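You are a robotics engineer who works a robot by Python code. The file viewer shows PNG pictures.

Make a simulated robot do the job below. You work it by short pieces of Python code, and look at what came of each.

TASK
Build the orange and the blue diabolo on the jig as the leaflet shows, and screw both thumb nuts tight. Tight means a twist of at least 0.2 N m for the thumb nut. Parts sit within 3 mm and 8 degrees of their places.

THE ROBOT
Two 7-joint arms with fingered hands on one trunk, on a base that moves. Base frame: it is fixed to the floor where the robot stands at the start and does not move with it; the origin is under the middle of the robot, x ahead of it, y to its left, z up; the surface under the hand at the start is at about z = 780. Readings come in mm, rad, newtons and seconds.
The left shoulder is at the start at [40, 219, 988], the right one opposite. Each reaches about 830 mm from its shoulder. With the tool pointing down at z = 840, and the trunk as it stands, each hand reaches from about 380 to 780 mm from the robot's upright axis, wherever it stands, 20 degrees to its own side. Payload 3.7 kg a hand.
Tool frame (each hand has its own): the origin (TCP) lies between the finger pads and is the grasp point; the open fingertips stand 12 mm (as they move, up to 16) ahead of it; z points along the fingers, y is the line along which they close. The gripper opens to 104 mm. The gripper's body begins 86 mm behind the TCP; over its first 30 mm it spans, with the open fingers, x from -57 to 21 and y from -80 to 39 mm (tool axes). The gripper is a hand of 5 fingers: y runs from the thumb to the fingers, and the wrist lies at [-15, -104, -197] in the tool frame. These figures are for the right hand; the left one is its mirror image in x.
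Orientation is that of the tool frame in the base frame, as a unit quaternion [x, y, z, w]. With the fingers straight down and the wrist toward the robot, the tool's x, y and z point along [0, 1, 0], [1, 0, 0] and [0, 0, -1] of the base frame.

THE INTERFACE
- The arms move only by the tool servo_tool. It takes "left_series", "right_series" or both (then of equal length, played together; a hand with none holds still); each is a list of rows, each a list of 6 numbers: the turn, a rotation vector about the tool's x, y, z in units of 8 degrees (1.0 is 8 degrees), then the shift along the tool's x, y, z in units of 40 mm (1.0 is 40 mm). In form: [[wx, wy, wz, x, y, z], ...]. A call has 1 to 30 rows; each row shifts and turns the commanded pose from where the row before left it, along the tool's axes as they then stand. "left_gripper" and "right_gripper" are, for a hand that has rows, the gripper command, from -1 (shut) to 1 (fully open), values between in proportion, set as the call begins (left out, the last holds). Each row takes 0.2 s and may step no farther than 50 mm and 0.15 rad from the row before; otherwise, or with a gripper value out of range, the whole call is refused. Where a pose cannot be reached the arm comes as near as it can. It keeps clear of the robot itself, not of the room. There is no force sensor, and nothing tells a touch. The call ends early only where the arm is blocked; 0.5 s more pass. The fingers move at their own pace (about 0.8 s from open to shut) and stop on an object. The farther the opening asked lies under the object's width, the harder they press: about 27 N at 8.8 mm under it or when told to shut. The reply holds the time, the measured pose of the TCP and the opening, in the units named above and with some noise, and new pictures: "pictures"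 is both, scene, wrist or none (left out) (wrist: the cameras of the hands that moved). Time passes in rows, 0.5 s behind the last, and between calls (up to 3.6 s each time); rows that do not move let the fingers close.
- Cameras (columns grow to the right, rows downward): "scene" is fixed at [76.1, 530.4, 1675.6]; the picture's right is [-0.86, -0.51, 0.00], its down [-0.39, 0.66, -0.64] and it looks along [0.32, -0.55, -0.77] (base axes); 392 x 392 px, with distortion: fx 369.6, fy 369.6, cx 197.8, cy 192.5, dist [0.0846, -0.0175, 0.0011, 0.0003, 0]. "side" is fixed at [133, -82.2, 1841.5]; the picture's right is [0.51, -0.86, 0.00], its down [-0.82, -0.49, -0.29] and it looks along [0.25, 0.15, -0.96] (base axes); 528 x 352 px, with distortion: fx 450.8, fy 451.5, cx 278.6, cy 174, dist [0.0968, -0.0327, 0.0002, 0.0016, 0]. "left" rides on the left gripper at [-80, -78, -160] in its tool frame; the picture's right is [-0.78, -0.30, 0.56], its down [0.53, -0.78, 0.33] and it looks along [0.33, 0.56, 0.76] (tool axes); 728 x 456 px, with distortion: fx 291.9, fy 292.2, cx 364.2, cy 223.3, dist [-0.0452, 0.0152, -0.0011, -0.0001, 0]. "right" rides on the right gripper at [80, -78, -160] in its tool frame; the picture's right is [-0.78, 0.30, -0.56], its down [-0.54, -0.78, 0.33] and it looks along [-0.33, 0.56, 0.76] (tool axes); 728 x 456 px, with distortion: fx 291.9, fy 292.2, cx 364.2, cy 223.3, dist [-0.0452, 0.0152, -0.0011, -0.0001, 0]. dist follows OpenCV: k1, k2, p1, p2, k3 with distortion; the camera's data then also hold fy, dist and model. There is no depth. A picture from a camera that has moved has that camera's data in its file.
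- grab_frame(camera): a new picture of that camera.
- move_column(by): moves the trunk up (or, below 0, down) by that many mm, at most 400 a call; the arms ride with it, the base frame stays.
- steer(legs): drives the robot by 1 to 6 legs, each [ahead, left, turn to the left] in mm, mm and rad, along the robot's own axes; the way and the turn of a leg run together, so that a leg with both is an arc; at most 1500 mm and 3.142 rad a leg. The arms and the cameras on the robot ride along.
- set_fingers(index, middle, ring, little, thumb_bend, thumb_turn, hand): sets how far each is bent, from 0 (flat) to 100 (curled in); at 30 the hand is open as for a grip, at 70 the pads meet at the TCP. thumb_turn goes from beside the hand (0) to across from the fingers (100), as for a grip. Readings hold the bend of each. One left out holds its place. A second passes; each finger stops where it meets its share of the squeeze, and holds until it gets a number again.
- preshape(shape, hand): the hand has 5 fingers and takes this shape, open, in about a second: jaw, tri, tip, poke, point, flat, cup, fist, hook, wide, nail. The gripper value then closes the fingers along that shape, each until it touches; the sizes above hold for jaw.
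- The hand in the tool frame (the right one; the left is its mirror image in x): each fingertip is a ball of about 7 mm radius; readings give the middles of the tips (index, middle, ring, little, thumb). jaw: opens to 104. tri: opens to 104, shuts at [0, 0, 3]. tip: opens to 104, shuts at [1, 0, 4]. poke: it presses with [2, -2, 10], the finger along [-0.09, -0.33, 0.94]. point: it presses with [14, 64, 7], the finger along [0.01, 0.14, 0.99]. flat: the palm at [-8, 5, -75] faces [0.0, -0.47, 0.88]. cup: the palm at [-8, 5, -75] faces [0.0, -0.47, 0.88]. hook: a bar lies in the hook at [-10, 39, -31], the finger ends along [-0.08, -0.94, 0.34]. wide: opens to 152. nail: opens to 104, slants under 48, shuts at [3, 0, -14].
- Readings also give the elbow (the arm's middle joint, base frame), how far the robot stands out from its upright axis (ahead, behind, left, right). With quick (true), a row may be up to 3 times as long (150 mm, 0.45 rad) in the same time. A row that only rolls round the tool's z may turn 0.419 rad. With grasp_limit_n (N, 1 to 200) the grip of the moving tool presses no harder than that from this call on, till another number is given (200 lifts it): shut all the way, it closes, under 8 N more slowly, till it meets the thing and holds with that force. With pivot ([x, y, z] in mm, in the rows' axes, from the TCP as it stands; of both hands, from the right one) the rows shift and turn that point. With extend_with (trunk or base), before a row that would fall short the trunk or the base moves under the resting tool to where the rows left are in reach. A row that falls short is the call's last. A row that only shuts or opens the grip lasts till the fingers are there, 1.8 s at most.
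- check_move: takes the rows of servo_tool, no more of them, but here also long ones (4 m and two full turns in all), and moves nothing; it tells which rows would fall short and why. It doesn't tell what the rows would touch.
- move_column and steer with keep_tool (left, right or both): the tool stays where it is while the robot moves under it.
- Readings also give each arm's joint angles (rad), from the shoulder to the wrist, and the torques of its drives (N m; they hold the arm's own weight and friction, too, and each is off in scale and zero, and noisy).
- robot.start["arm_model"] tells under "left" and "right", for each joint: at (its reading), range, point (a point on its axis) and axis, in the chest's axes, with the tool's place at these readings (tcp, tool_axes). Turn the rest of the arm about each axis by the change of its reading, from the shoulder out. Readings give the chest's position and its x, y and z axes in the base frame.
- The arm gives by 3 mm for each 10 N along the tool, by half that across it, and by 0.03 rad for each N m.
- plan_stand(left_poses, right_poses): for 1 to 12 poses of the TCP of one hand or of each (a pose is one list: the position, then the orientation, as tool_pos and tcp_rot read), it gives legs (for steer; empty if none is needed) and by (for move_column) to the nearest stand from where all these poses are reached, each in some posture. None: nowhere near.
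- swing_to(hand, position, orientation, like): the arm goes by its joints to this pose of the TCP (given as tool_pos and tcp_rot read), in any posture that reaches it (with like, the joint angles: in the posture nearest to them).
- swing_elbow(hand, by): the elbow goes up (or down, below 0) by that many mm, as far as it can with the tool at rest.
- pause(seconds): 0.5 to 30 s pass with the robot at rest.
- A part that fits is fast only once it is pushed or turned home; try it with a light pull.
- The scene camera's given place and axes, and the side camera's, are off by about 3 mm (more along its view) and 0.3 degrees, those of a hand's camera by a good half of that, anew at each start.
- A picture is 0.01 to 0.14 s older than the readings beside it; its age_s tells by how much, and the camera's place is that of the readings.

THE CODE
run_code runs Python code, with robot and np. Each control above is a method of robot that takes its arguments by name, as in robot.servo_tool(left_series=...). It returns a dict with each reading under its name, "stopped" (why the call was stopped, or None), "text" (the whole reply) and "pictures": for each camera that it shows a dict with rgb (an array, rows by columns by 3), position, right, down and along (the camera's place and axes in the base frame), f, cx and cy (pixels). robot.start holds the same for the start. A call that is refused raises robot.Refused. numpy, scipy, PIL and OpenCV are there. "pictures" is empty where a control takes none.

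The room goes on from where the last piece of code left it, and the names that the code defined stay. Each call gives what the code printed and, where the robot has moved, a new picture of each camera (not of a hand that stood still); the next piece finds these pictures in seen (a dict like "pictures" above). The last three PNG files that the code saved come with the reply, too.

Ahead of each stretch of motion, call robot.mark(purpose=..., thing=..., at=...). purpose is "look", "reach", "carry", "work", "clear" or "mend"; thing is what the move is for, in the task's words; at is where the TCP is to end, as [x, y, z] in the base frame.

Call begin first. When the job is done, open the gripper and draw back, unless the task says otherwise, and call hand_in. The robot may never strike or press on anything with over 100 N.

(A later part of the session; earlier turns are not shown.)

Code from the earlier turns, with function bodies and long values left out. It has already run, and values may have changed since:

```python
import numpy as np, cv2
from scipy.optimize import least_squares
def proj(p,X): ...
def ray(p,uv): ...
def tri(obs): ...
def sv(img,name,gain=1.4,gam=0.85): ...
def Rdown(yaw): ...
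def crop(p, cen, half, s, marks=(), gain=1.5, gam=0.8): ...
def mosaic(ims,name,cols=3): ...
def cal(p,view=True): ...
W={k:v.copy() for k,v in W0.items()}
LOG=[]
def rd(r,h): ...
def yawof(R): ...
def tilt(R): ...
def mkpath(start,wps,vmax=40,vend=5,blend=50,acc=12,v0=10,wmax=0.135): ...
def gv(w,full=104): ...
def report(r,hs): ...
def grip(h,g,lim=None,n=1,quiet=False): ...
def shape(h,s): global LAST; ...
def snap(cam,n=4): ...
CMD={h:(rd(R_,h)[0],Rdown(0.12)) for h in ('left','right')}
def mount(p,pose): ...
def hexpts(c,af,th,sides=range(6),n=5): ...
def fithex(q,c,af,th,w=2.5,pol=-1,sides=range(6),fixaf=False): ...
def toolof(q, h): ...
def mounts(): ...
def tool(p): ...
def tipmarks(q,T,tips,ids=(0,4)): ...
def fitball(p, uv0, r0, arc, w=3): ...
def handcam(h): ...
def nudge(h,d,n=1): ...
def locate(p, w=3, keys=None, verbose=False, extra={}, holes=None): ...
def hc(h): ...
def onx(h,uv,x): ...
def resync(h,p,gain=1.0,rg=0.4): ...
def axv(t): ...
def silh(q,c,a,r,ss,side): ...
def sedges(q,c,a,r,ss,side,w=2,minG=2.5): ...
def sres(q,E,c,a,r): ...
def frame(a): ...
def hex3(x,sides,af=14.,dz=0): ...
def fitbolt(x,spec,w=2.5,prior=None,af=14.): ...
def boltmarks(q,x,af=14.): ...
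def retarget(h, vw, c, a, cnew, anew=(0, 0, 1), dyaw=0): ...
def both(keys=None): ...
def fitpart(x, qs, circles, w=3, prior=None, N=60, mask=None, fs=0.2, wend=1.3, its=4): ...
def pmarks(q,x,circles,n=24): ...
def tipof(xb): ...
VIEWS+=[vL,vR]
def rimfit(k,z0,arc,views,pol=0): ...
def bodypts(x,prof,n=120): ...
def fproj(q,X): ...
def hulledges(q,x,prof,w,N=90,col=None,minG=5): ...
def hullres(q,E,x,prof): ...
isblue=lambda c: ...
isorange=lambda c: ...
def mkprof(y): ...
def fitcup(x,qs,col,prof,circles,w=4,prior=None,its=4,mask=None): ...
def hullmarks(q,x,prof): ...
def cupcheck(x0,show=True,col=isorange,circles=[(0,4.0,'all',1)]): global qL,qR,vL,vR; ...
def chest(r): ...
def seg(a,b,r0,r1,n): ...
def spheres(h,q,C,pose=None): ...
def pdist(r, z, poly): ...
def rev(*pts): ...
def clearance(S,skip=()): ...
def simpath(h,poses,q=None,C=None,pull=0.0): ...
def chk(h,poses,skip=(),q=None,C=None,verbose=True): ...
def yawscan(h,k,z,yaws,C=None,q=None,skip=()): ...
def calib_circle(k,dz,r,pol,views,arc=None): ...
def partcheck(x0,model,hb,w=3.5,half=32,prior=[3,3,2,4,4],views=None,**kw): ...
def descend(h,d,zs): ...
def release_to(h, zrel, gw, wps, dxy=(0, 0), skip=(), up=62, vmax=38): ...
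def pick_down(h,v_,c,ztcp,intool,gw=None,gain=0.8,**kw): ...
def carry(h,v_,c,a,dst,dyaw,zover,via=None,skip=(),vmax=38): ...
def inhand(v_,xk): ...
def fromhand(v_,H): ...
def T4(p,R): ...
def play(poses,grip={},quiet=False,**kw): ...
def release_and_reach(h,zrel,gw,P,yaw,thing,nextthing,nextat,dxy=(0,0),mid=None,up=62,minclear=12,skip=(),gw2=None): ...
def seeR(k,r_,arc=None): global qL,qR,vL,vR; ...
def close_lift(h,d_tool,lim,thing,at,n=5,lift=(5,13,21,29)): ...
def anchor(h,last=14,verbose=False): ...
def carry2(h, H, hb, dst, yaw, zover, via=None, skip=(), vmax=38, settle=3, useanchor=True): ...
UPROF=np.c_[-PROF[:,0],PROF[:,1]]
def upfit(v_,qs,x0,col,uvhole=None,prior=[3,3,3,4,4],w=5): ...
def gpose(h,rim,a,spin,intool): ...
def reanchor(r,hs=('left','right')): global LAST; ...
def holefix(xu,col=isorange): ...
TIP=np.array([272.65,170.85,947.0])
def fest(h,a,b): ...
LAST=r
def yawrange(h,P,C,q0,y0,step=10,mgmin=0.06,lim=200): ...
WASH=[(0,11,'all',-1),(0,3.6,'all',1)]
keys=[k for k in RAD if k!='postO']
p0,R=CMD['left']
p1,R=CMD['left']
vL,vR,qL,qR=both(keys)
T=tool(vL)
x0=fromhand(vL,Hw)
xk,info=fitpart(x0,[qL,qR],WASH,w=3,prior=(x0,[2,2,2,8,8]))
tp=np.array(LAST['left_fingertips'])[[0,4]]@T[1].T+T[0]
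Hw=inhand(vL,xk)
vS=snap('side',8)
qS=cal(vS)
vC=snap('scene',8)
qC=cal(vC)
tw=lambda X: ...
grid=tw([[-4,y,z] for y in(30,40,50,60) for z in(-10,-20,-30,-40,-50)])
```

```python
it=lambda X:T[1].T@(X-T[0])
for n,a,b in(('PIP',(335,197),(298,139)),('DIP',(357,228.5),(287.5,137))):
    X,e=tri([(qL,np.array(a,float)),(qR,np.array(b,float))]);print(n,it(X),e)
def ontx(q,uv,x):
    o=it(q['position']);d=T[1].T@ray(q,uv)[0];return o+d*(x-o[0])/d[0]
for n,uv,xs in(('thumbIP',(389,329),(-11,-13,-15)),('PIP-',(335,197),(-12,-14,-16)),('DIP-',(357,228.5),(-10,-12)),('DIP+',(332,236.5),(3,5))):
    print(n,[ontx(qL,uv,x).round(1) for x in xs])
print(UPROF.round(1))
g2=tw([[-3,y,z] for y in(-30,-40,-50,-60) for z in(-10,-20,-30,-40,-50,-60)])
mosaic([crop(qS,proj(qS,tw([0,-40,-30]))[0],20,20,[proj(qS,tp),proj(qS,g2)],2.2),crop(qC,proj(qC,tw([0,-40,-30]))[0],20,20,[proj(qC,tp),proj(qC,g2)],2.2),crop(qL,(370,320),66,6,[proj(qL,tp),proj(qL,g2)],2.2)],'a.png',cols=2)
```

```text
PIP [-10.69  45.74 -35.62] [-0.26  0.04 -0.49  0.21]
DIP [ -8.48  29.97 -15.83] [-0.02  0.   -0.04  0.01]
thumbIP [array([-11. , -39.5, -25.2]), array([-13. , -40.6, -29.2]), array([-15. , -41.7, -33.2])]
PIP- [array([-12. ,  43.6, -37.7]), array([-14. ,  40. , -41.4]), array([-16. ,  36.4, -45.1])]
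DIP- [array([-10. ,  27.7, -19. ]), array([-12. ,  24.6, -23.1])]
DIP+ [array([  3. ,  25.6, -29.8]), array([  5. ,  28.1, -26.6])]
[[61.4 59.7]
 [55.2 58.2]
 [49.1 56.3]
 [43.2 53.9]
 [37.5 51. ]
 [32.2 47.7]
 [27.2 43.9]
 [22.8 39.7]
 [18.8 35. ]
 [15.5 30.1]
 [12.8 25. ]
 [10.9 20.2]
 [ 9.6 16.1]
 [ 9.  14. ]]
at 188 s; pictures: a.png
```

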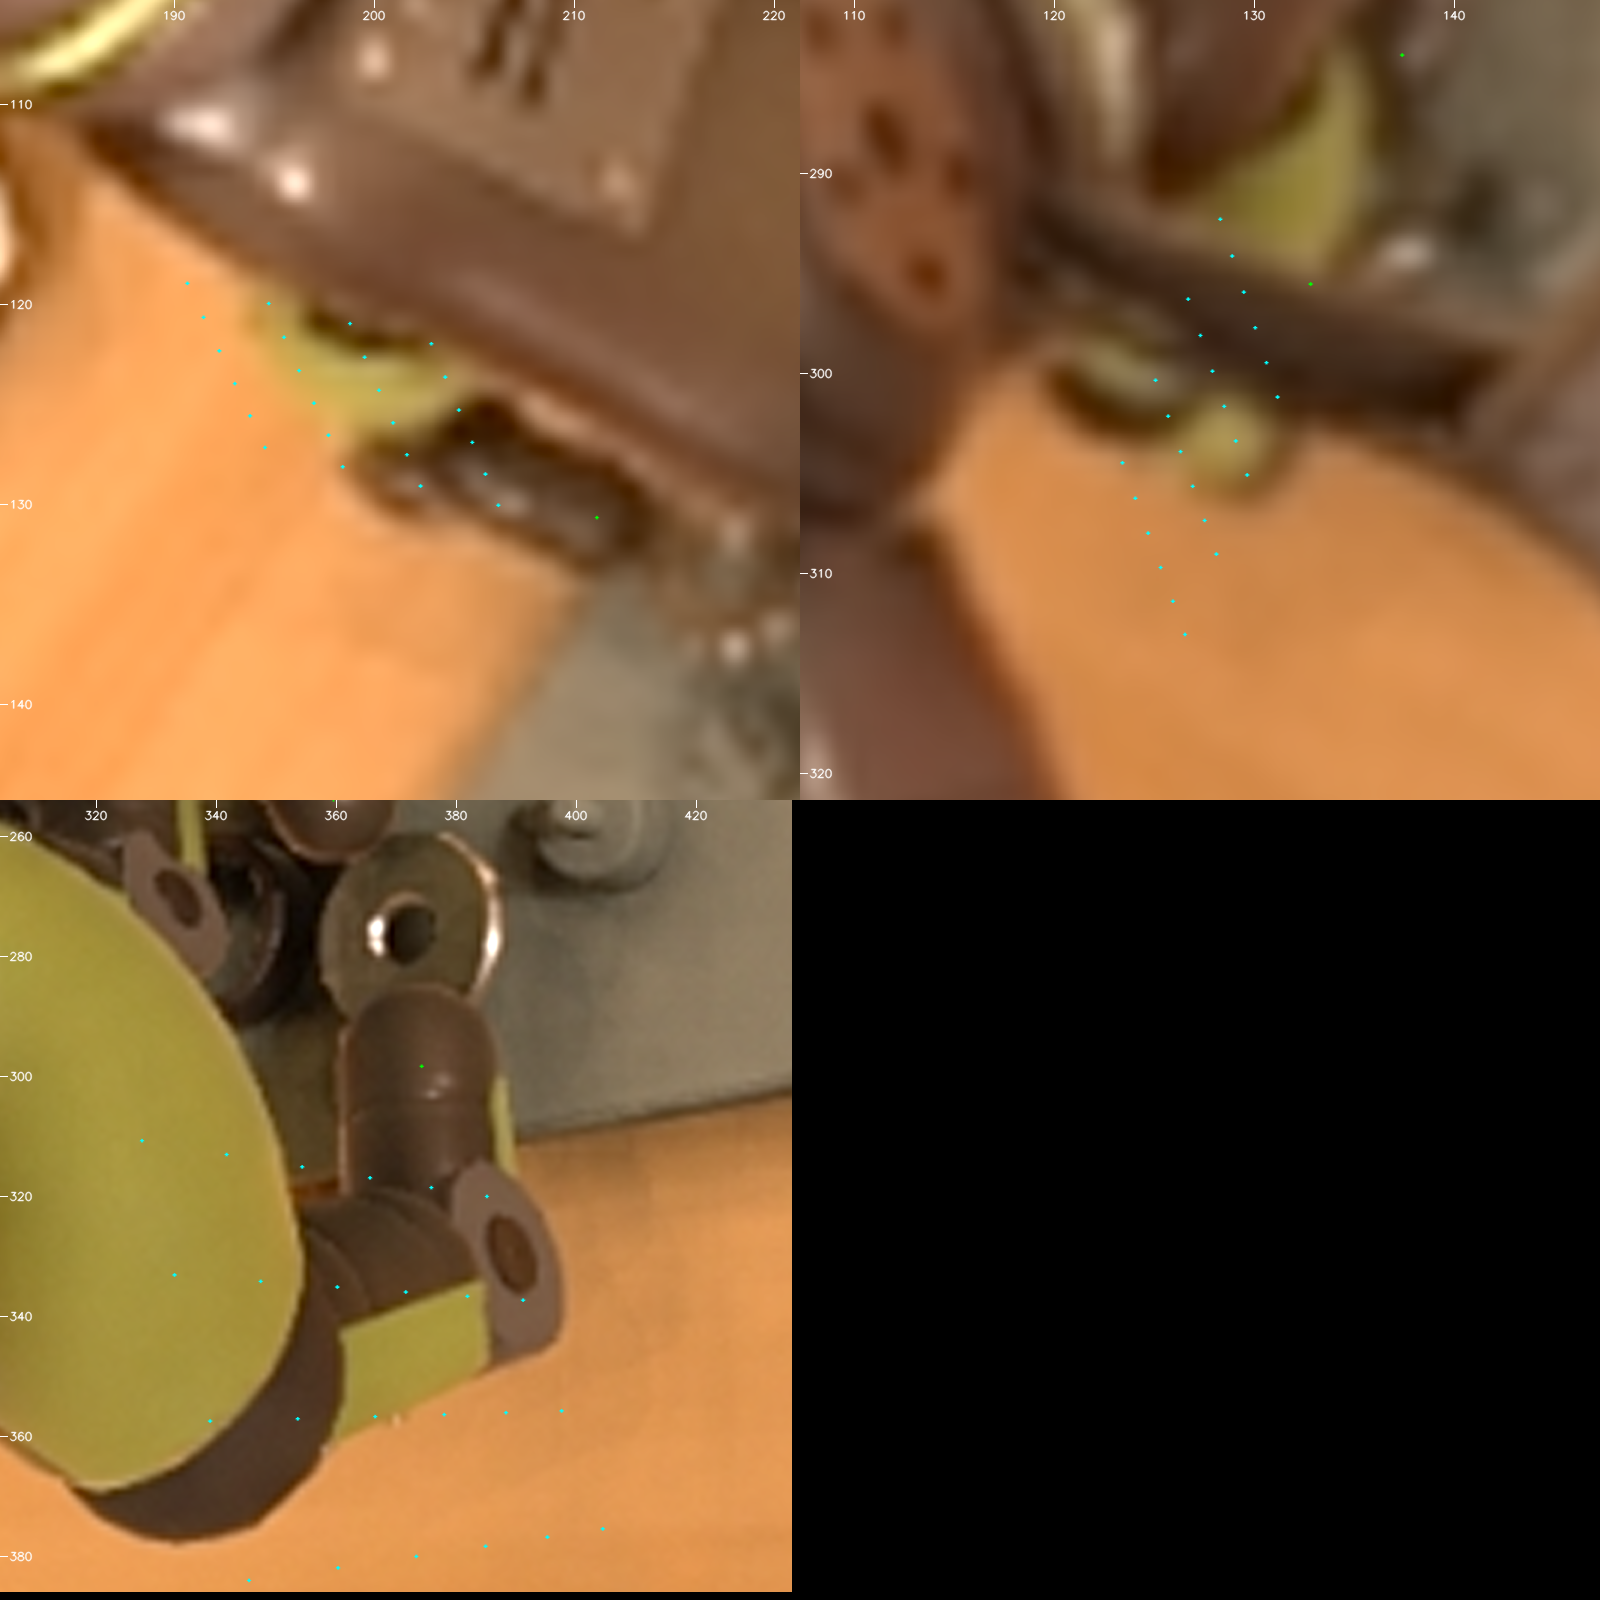

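```python
robot.mark(purpose='carry',thing='steel washer',at=[275,172,937])
Ht=(Hw[0],np.array([0,0.035,-1.])/np.hypot(.035,1))
p0=CMD['left'][0]
ps,w_=carry2('left',Ht,2.4,TIP+[0,0,7],-45,1008,via=[(np.r_[p0[:2]+[-6,12],950],-66,70),(np.r_[TIP[:2]+[70,55],1008],-52,40)],vmax=34)
for p,R in ps: print(p.round(), round(float(np.linalg.norm(p[:2]-TIP[:2]))),end=' | ')
if min(v[0] for k,v in w_.items() if k not in('O','table'))>8:
    play({'left':ps})
    vL,vR,qL,qR=both(keys);print(list(vR['obs']),list(vL['obs']),tool(vL)[0])
    xk,b=partcheck(fromhand(vL,Hw),WASH,2.4,half=45,w=3,prior=[2,2,1.5,2,2]);print(inhand(vL,xk))
    sv(cv2.resize(np.asarray(vR['rgb'],np.float32)[:250,:400],None,fx=4,fy=4,interpolation=cv2.INTER_CUBIC),'b.png')
```

```text
left rows 17 ikerr 0.0 margin 0.17 {'O': (-2, 16, 40), 'b2': (13, 0, 36), 'table': (14, 0, 7), 'arm': (88,)}
[418. 260. 815.] 170 | [417. 262. 842.] 171 | [416. 265. 875.] 171 | [413. 266. 907.] 169 | [405. 264. 939.] 161 | [389. 256. 967.] 144 | [368. 242. 987.] 118 | [ 343.  225. 1002.] 89 | [ 318.  206. 1008.] 57 | [ 293.  185. 1006.] 25 | [278. 173. 990.] 6 | [276. 172. 970.] 4 | [276. 172. 957.] 4 | [276. 172. 951.] 4 | [276. 172. 950.] 4 | [276. 172. 949.] 4 | [276. 172. 948.] 4 | left pos [275.9 170.3 948.6] yaw -45.1 tilt [ 1.19 -1.37] err [-0.57 -2.    0.9 ] w 14.2 q [ 1.48  0.83 -0.79  2.33  1.58 -1.61  0.69]
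   tips [[-3.0, 15.1, -13.4], [8.7, -1.9, -57.3], [26.4, -4.9, -64.2], [36.6, -6.2, -69.8], [-2.4, -16.9, -14.1]] bend [73.0, 100.0, 100.0, 100.0, 50.0, 100.0]
['w3', 'postB', 'ringB', 'cd1', 'nut1', 'nut2'] ['w3', 'w4', 'cf2', 'postB', 'ringB', 'nut1'] [276.95 171.77 947.89]
[274.63 170.84 955.73  -2.55   1.89] [(0, 0, 11, 35, -0.03, 0.11), (0, 0, 3.6, 15, 0.17, 0.22), (1, 0, 11, 30, -0.05, 0.41), (1, 0, 3.6, 16, 0.58, 0.58)] 
bottom [274.74 170.76 953.34] tip [272.65 170.85 947.  ] off [ 2.09 -0.09  6.34]
(array([-2.31, -0.73, -7.87]), array([-0.01, -0.02, -1.  ]))
at 191 s; pictures: scene, left, side, a.png, b.png
```

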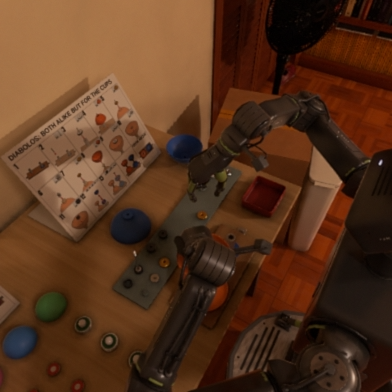

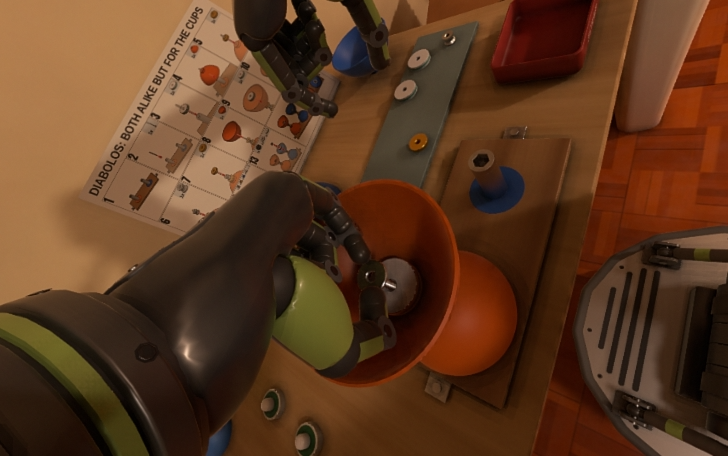

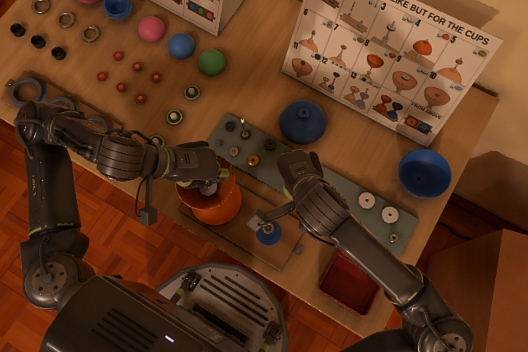

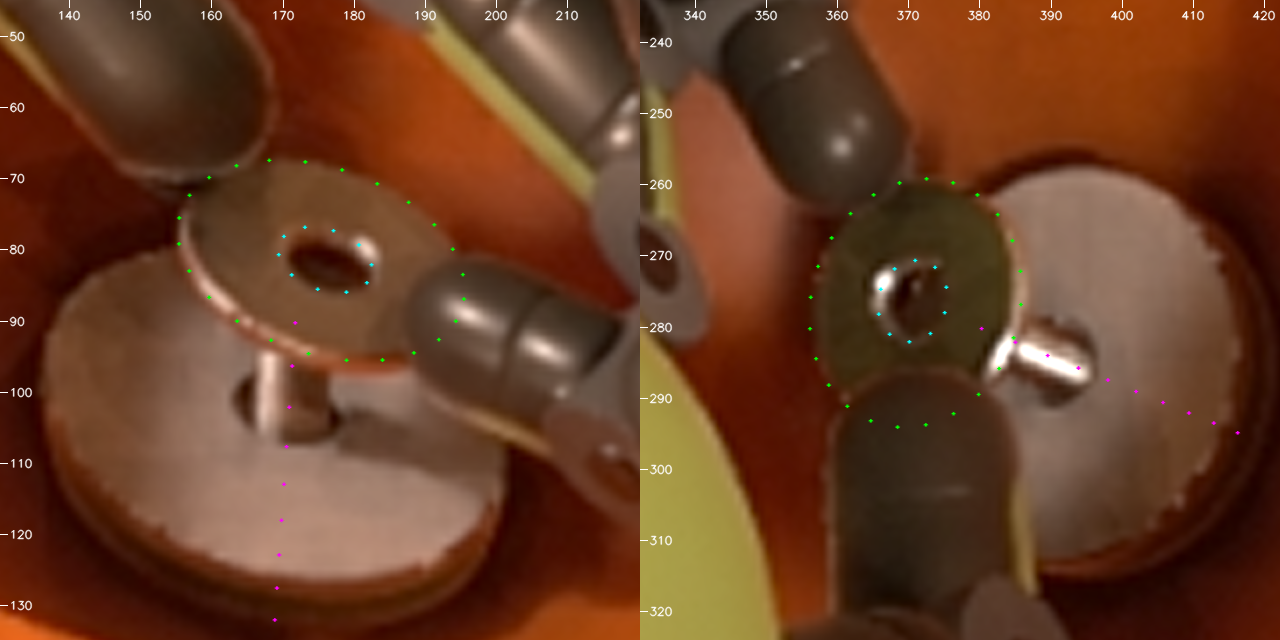

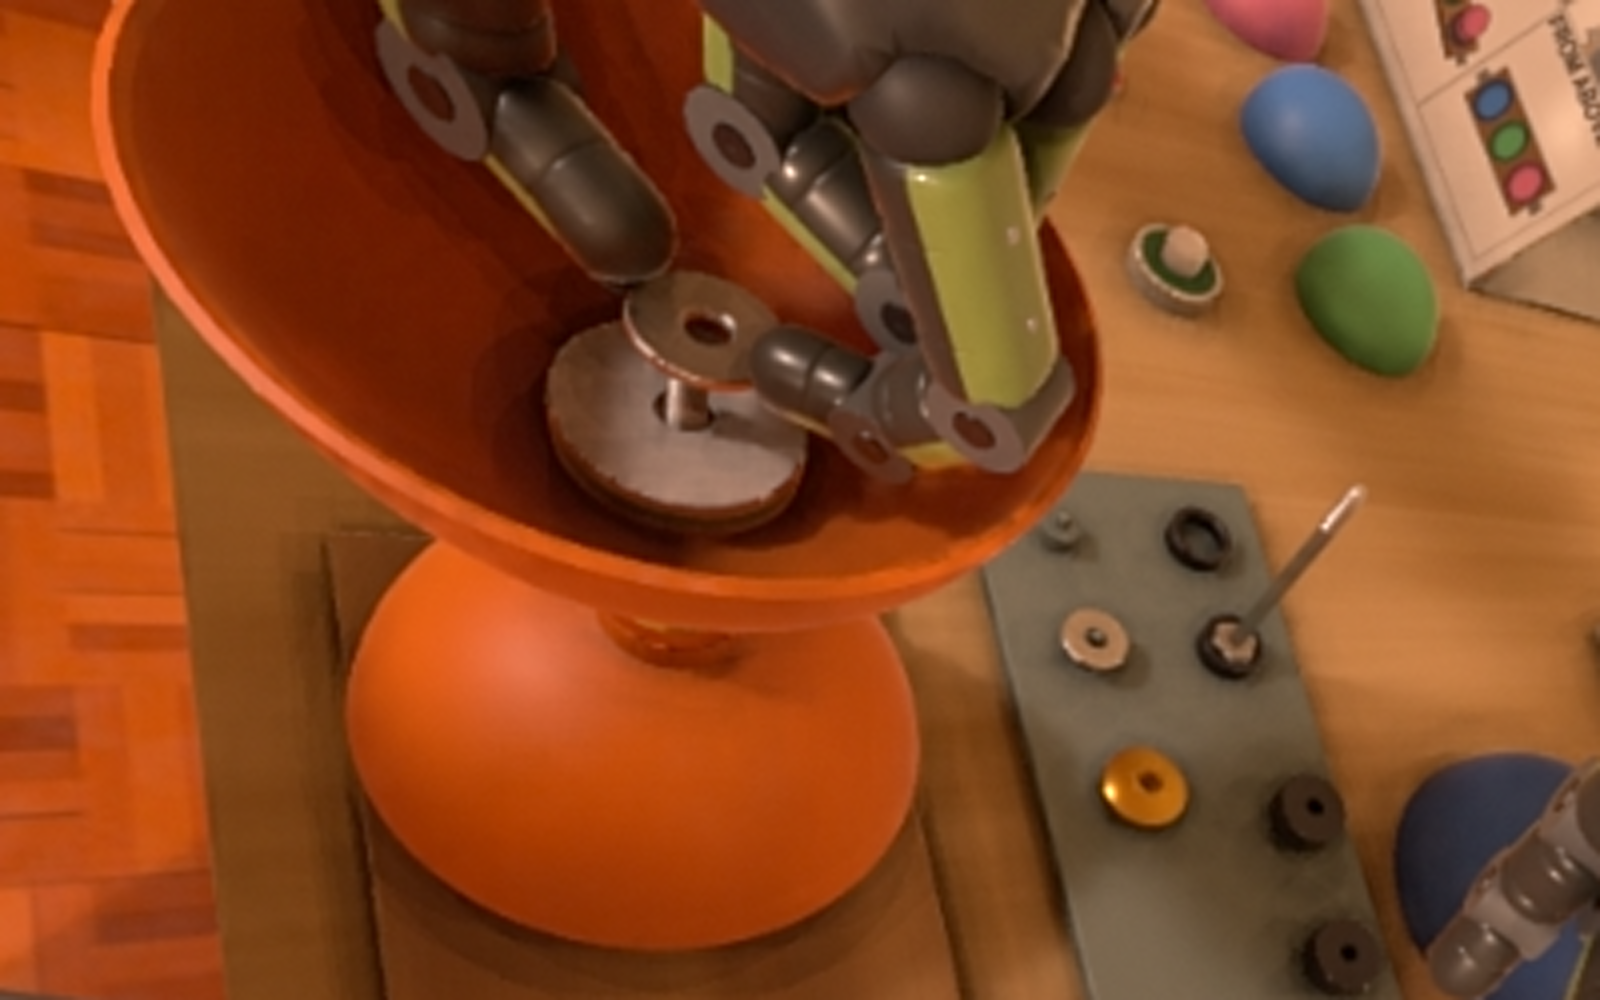

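```python
def boltxy(qs,c,zs,w=2.5):
    c=np.array(c,float);up_=np.array([0,0,1.])
    for it_ in range(3):
        Es=[(q,sedges(q,c,up_,3,np.array(zs,float),s,w if it_==0 else 1.3)) for q in qs for s in(-1,1)]
        o=least_squares(lambda y:np.concatenate([sres(q,E,np.r_[y[:2],c[2]],up_,y[2]) for q,E in Es]+[[(y[2]-3)*1.]]),np.r_[c[:2],3],loss='cauchy',f_scale=.3);c[:2]=o.x[:2]
    return c,o.x[2],[len(E[0]) for q,E in Es],np.median(abs(o.fun))
print(boltxy([qR,qL],TIP,np.arange(-11,-6.5,.5)))
def corrxy(h,v_,off,al=0.8): return (-np.array(off[:2])+al*(tool(v_)[0]-CMD[h][0])[:2])
Hw=inhand(vL,xk);d=corrxy('left',vL,b-TIP);print(d)
descend('left',d,[1.5,3,4,4.5])
vL,vR,qL,qR=both(keys);print(tool(vL)[0],CMD['left'][0])
xk,b=partcheck(fromhand(vL,Hw),WASH,1.8,half=32,w=2.5,prior=[2,2,1.5,2,2]);print(inhand(vL,xk))
```

```text
(array([275.25, 182.74, 947.  ]), np.float64(3.000006378738329), [0, 7, 0, 5], np.float64(0.24151909678458755))
[-1.7  -0.34]
left pos [274.2 173.1 943. ] yaw -45.1 tilt [ 1.19 -1.37] err [-0.57  1.14 -0.2 ] w 14.3 q [ 1.46  0.84 -0.79  2.35  1.57 -1.6   0.69]
   tips [[-3.0, 15.1, -13.4], [8.7, -1.9, -57.3], [26.4, -4.9, -64.2], [36.6, -6.2, -69.8], [-3.0, -17.6, -14.3]] bend [73.0, 100.0, 100.0, 100.0, 50.0, 100.0]
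[275.68 172.73 943.1 ] [274.77 171.96 943.2 ]
[273.5  171.21 950.61  -0.57   0.59] [(0, 0, 11, 33, -0.02, 0.16), (0, 0, 3.6, 17, 0.4, 0.4), (1, 0, 11, 28, -0.0, 0.29), (1, 0, 3.6, 20, 0.45, 0.5)] 
bottom [273.52 171.19 948.81] tip [272.65 170.85 947.  ] off [0.87 0.34 1.81]
(array([-2.64, -0.23, -7.52]), array([-0.  ,  0.02, -1.  ]))
at 192 s; pictures: scene, left, side, a.png
```

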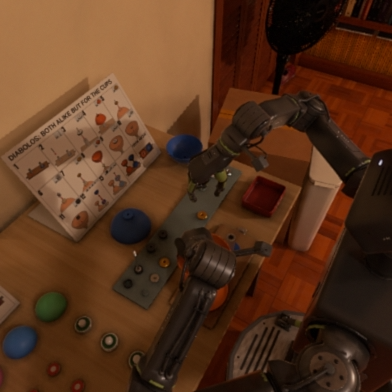

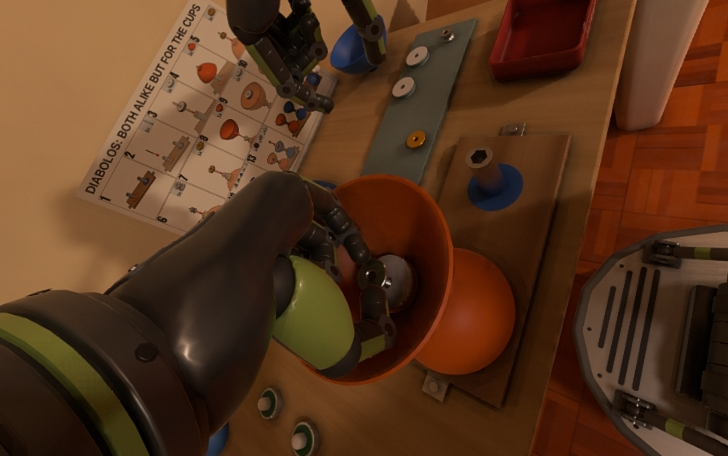

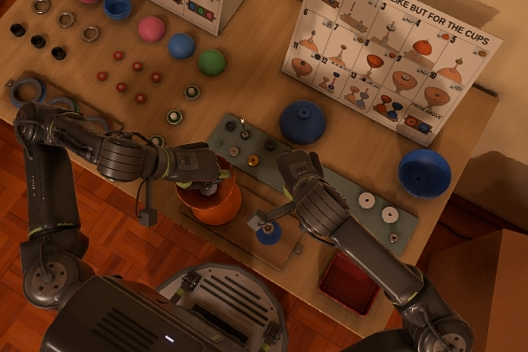

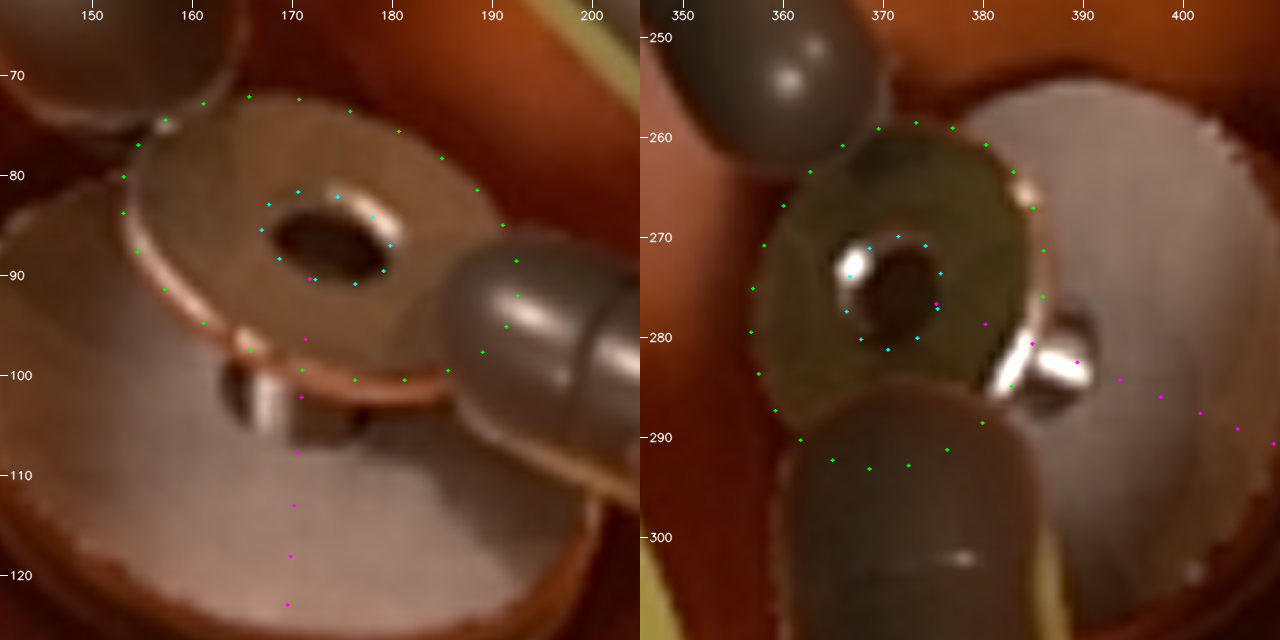

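```python
Hw=inhand(vL,xk)
descend('left',[-0.8,-0.35],[0.5,2,4,5.5,6.5]);fest('left',LOG[-2],LOG[-1])
vL,vR,qL,qR=both(keys);print(tool(vL)[0],CMD['left'][0])
xk,b=partcheck(fromhand(vL,Hw),WASH[:1],1.8,half=32,w=2.5,prior=[2,2,1.5,2,2]);print(inhand(vL,xk))
sv(cv2.resize(np.asarray(vR['rgb'],np.float32)[:250,:400],None,fx=4,fy=4,interpolation=cv2.INTER_CUBIC),'b.png')
```

```text
left pos [275.1 171.7 938. ] yaw -45.0 tilt [ 1.14 -1.26] err [1.13 0.09 1.3 ] w 14.3 q [ 1.45  0.85 -0.79  2.37  1.56 -1.59  0.69]
   tips [[-3.0, 15.1, -13.4], [8.7, -1.9, -57.3], [26.4, -4.9, -64.2], [36.6, -6.2, -69.8], [-3.0, -17.6, -14.3]] bend [73.0, 100.0, 100.0, 100.0, 50.0, 100.0]
dtq [ 0.1  -0.66 -0.59 -0.19 -0.12 -0.1  -0.02] F on tool [-1.18  1.79  1.16] Jz [ 0.3  -0.01  0.29 -0.11 -0.06  0.09  0.01] res [ 0.38 -0.27 -0.32 -0.11  0.01 -0.35 -0.05]
[274.11 172.   935.89] [273.97 171.61 936.7 ]
[271.54 169.93 944.    -1.3   -6.09] [(0, 0, 11, 32, -0.02, 0.4), (1, 0, 11, 32, -0.06, 0.27)] 
bottom [271.59 170.12 942.21] tip [272.65 170.85 947.  ] off [-1.06 -0.73 -4.79]
(array([-3.29, -0.08, -8.11]), array([-0.09,  0.09, -0.99]))
at 194 s; pictures: scene, left, side, a.png, b.png
```

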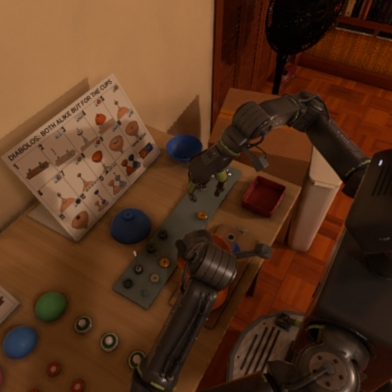

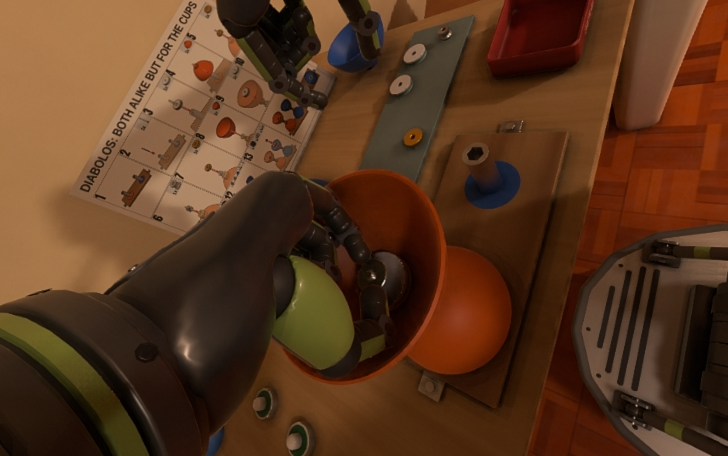

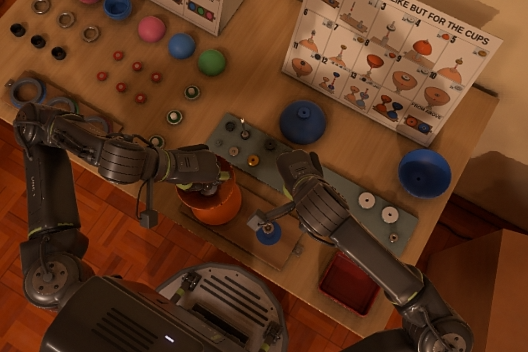

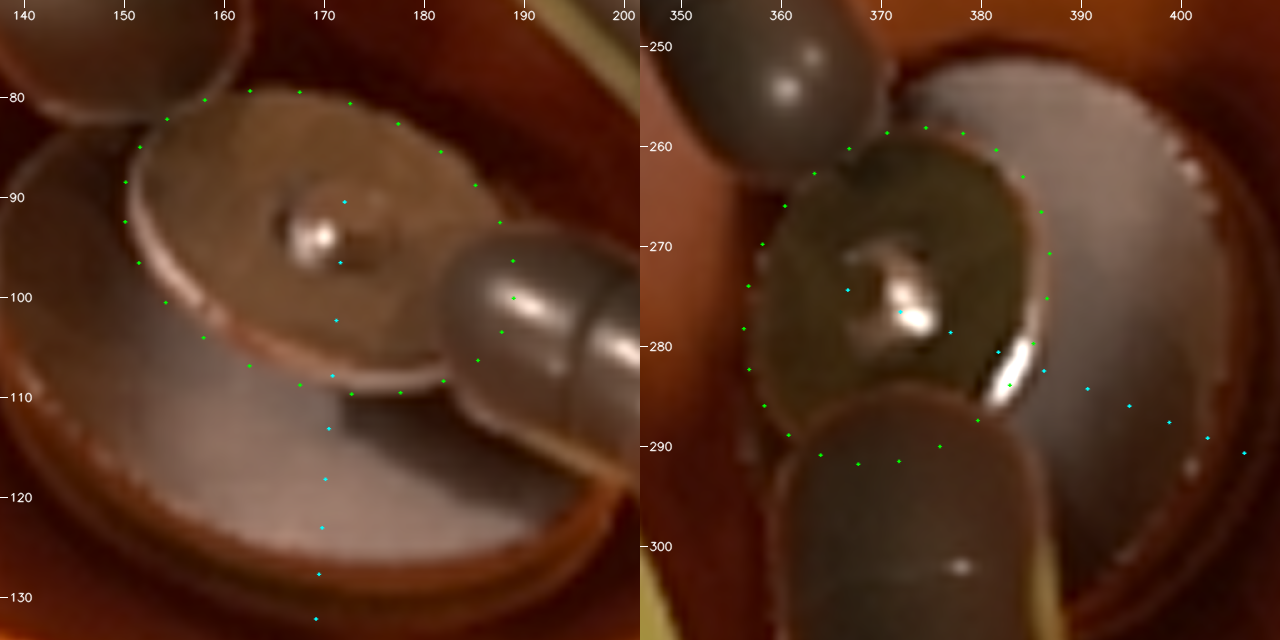

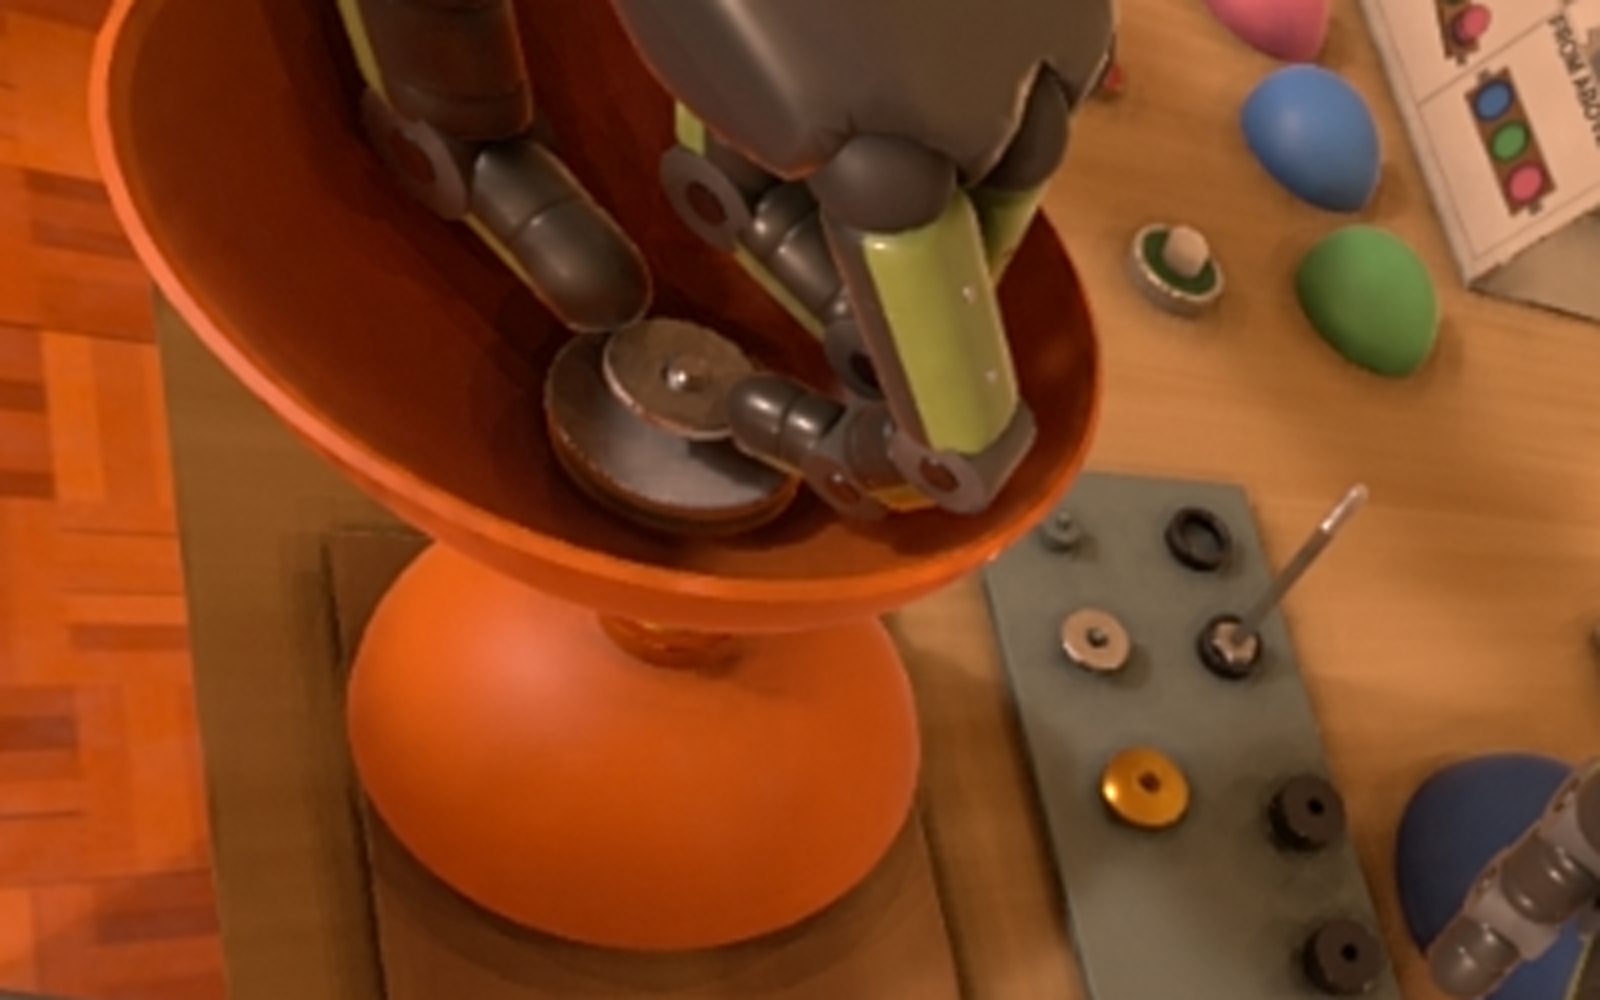

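```python
robot.mark(purpose='clear',thing='steel washer',at=[274,172,1005])
p0,R=CMD['left']
play({'left':[(p0+[0,0,0.5],R),(p0+[0,0,1],R),(p0+[0,0,2],R)]},{'left':gv(27)});fest('left',LOG[-2],LOG[-1])
vL,vR,qL,qR=both(keys)
sv(cv2.resize(np.asarray(vR['rgb'],np.float32)[:250,:400],None,fx=4,fy=4,interpolation=cv2.INTER_CUBIC),'b.png')
yawscan('left','nut2',802,[-80,-90,-100,-110,-120])
yawscan('right','nut2',802,[10,20,30,40,50])
```

```text
left pos [273.9 172.1 938.9] yaw -45.0 tilt [ 1.29 -1.32] err [-0.07  0.49  0.2 ] w 28.1 q [ 1.45  0.85 -0.79  2.36  1.56 -1.59  0.69]
   tips [[-2.2, 19.8, -14.0], [9.5, -3.8, -47.2], [24.8, -7.1, -55.5], [35.5, -8.2, -61.8], [-2.1, -19.7, -15.7]] bend [71.0, 93.0, 95.0, 96.0, 50.0, 100.0]
dtq [-0.68  0.69 -0.3   0.67  0.28 -0.29  0.02] F on tool [ 1.79 -2.19  1.27] Jz [ 0.3  -0.01  0.29 -0.11 -0.06  0.09  0.01] res [-0.21  0.21  0.18  0.19 -0.12  0.27  0.08]
left nut2 -80 err 0 mg 0.67 elbow [263. 392. 908.] [(1, 'O', 45), (20, 'table', 7), (28, 'blueDome', 41)]
left nut2 -90 err 0 mg 0.59 elbow [268. 379. 910.] [(12, 'O', 45), (22, 'table', 7), (32, 'blueDome', 41)]
left nut2 -100 err 0 mg 0.51 elbow [274. 364. 916.] [(28, 'table', 7), (29, 'O', 45), (37, 'blueDome', 41)]
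left nut2 -110 err 0 mg 0.41 elbow [280. 347. 923.] [(35, 'table', 7), (39, 'blueDome', 40), (47, 'b2', 14)]
left nut2 -120 err 0 mg 0.32 elbow [286. 328. 933.] [(33, 'blueDome', 40), (40, 'O', 8), (45, 'b2', 13)]
right nut2 10 err 0 mg 0.66 elbow [ 283. -235. 1003.] [(1, 'O', 45), (33, 'blueDome', 43), (94, 'b2', 33)]
right nut2 20 err 0 mg 0.73 elbow [ 279. -249.  990.] [(-2, 'O', 45), (32, 'blueDome', 43), (89, 'b2', 33)]
right nut2 30 err 0 mg 0.71 elbow [ 275. -259.  978.] [(3, 'O', 45), (32, 'blueDome', 43), (85, 'b2', 33)]
right nut2 40 err 0 mg 0.46 elbow [ 273. -266.  968.] [(15, 'O', 45), (31, 'blueDome', 42), (80, 'table', 7)]
right nut2 50 err 0 mg 0.20 elbow [ 271. -268.  958.] [(27, 'blueDome', 41), (32, 'O', 45), (70, 'table', 7)]
at 196 s; pictures: scene, left, side, b.png
```

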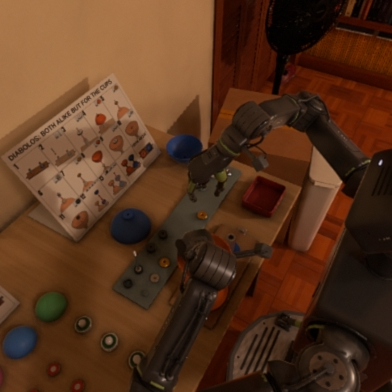

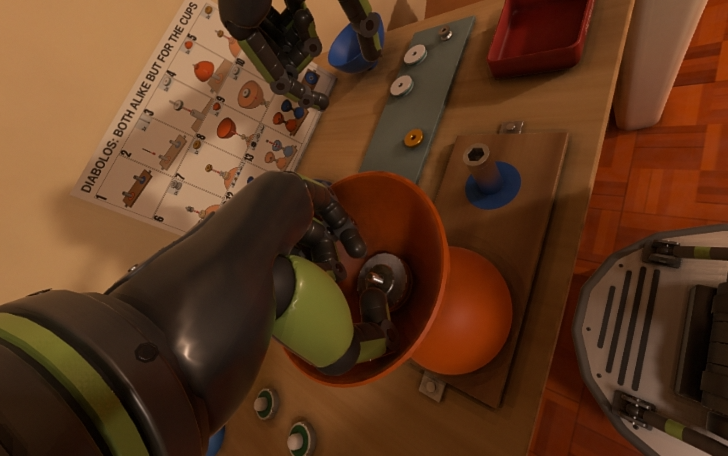

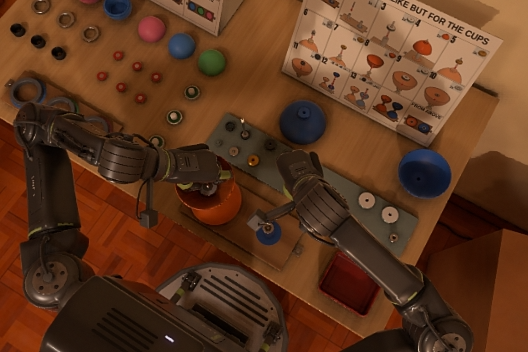

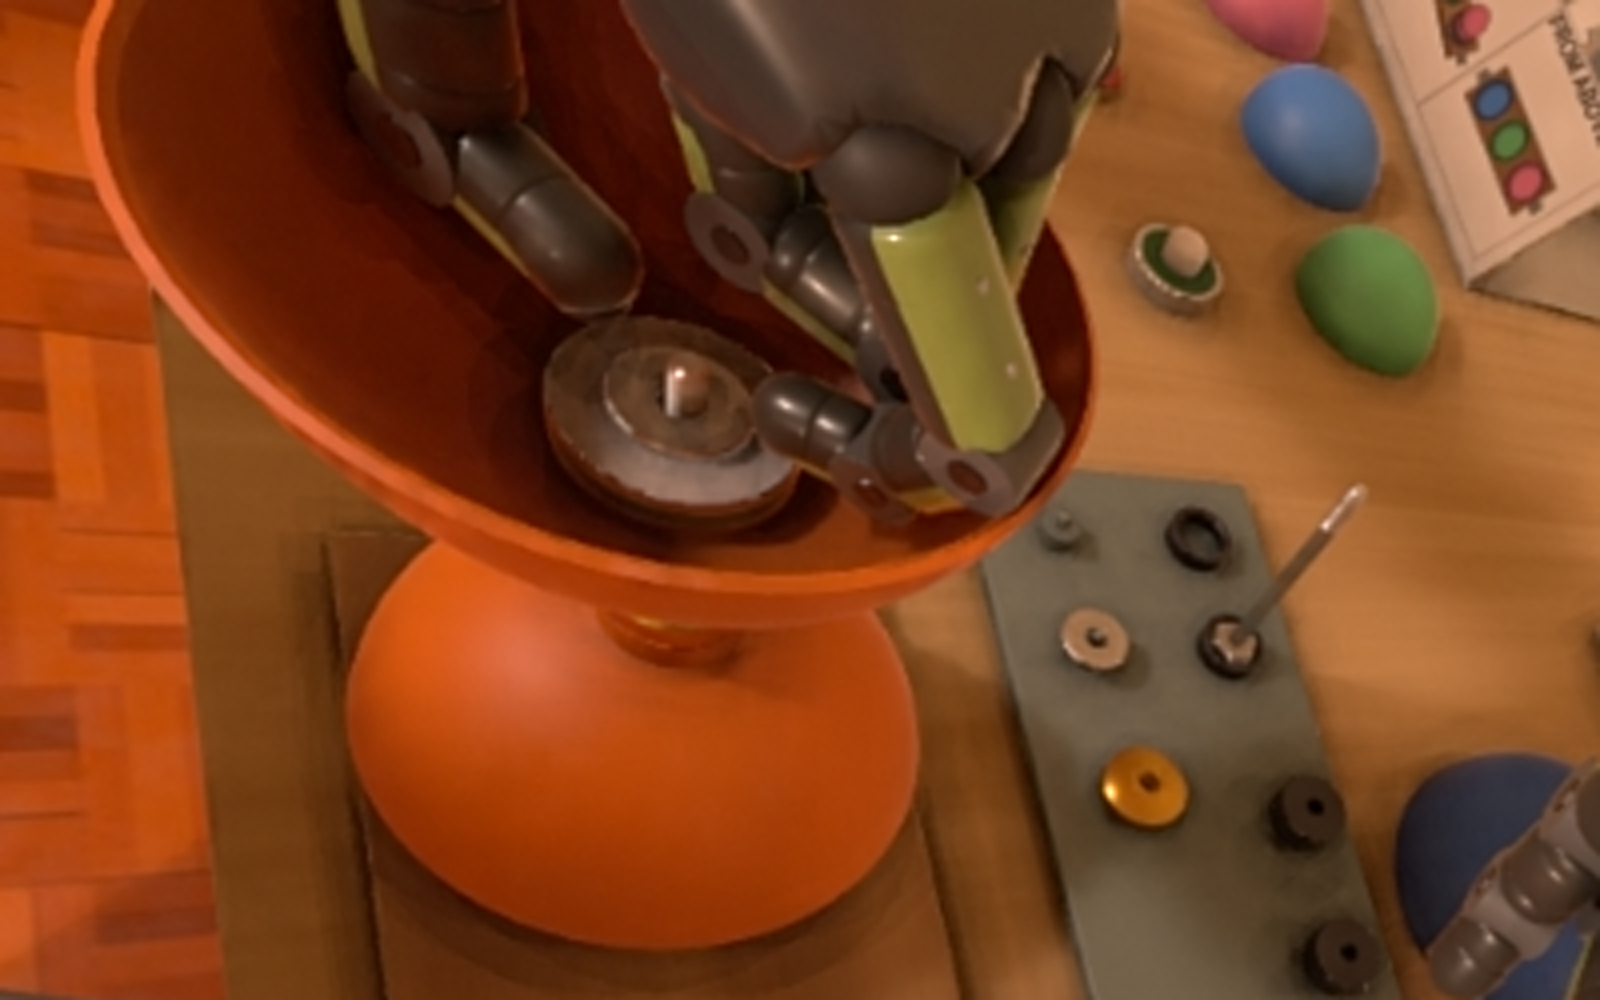

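```python
p0,R=CMD['left'];Ph=np.r_[W['nut2'][:2],856]
ps=mkpath((p0,R),[(np.r_[p0[:2],1004],R,18),(np.r_[400,150,1000],-85,50),(np.r_[Ph[:2],930],-105,50),(Ph+[0,0,2],-105)],vmax=36,vend=3,v0=6)+[(Ph+[0,0,1-i],Rdown(-105)) for i in range(2)]
w_,sim=chk('left',ps[3:],q=simpath('left',ps[:3])[-1][0])
for p,R_ in ps: print(p.round(),round(yawof(R_)),end=' | ')
So=spheres('right',LAST['right_joint angles'],chest(LAST),rd(LAST,'right'))
for i,s in enumerate(sim):
    D=np.linalg.norm(s[3][:,None,:3]-So[None,:,:3],axis=2)-s[3][:,None,3]-So[None,:,3];print(i,round(D.min()),np.unravel_index(D.argmin(),D.shape),end='; ')
```

```text
left rows 14 ikerr 0.0 margin 0.29 {'arm': (21,), 'O': (49, 8, 8), 'b2': (57, 11, 40), 'table': (60, 11, 7)}
[274. 172. 950.] -45 | [274. 172. 973.] -45 | [ 282.  170. 1003.] -47 | [ 305.  166. 1003.] -55 | [ 329.  162. 1002.] -63 | [ 353.  158. 1001.] -70 | [ 377.  153. 1000.] -78 | [400. 143. 991.] -85 | [421. 124. 973.] -93 | [439. 103. 951.] -99 | [451.  88. 924.] -103 | [456.  82. 898.] -105 | [456.  82. 878.] -105 | [456.  82. 864.] -105 | [456.  82. 858.] -105 | [456.  82. 857.] -105 | [456.  82. 856.] -105 | 0 70 (np.int64(37), np.int64(33)); 1 57 (np.int64(37), np.int64(33)); 2 47 (np.int64(37), np.int64(37)); 3 40 (np.int64(37), np.int64(37)); 4 30 (np.int64(37), np.int64(37)); 5 21 (np.int64(37), np.int64(37)); 6 25 (np.int64(37), np.int64(36)); 7 32 (np.int64(37), np.int64(42)); 8 43 (np.int64(33), np.int64(42)); 9 54 (np.int64(33), np.int64(42)); 10 63 (np.int64(33), np.int64(43)); 11 67 (np.int64(33), np.int64(43)); 12 67 (np.int64(33), np.int64(43)); 13 68 (np.int64(33), np.int64(43));
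at 196 s; pictures: none, as the robot has not moved
```

```python
ps=mkpath((p0,R),[(np.r_[p0[:2],1004],R,18),(np.r_[425,175,1000],-85,50),(np.r_[Ph[:2],930],-105,50),(Ph+[0,0,2],-105)],vmax=36,vend=3,v0=6)+[(Ph+[0,0,1-i],Rdown(-105)) for i in range(2)]
w_,sim=chk('left',ps[3:],q=simpath('left',ps[:3])[-1][0])
assert min(v[0] for v in w_.values())>25
robot.mark(purpose='reach',thing='thumb nut',at=[456,82,802])
play({'left':ps})
shape('left','tri')
vL,vR,qL,qR=both(keys);T=tool(vL);print(T[0],list(vL['obs']),list(vR['obs']))
NUT=[(0,13,'far',0),(0,3.2,'all',1)]
x0=np.r_[W['nut2'],0,0];xk,info=fitpart(x0,[qL],NUT,w=2.5,prior=(x0,[2,2,.3,.3,.3]));print(xk,info,inhand(vL,xk))
mosaic([crop(qL,proj(qL,xk[:3])[0],40,10,pmarks(qL,xk,NUT),2.6),crop(qR,proj(qR,TIP)[0],50,8,[proj(qR,TIP)],1.4)],'a.png')
```

```text
left rows 14 ikerr 0.0 margin 0.27 {'arm': (35,), 'O': (49, 8, 8), 'b2': (57, 11, 40), 'table': (60, 13, 7)}
left pos [455.7  81.2 856.7] yaw -105.1 tilt [-0.18  0.37] err [-0.1  -0.78  0.7 ] w 27.4 q [ 1.37  0.26 -0.93  1.16  1.68 -1.66 -0.94]
   tips [[-1.7, 20.5, -14.5], [9.5, -3.8, -47.2], [24.8, -7.1, -55.5], [35.5, -8.2, -61.8], [-2.2, -20.8, -16.1]] bend [71.0, 93.0, 95.0, 96.0, 50.0, 100.0]
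left pos [455.7  81.2 856.8] yaw -105.1 tilt [-0.18  0.37] err [-0.1  -0.78  0.8 ] w 94.6 q [ 1.37  0.26 -0.93  1.16  1.68 -1.66 -0.94]
   tips [[-7.0, 54.6, 3.3], [9.1, 51.3, 4.0], [24.8, -7.1, -55.5], [35.5, -8.2, -61.8], [-2.0, -58.4, 2.6]] bend [32.0, 36.0, 95.0, 96.0, 33.0, 96.0]
[455.16  81.04 856.66] ['w3', 'w4', 'ringB', 'cd1', 'nut1', 'nut2'] ['sw2', 'postB', 'ringB', 'cd1', 'nut1', 'nut2']
[455.79  82.   803.75   0.    -0.07] [(0, 0, 13, 20, 0.49, 0.51), (0, 0, 3.2, 23, -0.04, 0.1)] (array([ 0.51, -0.94, 52.91]), array([-0., -0., -1.]))
at 201 s; pictures: scene, left, side, a.png
```

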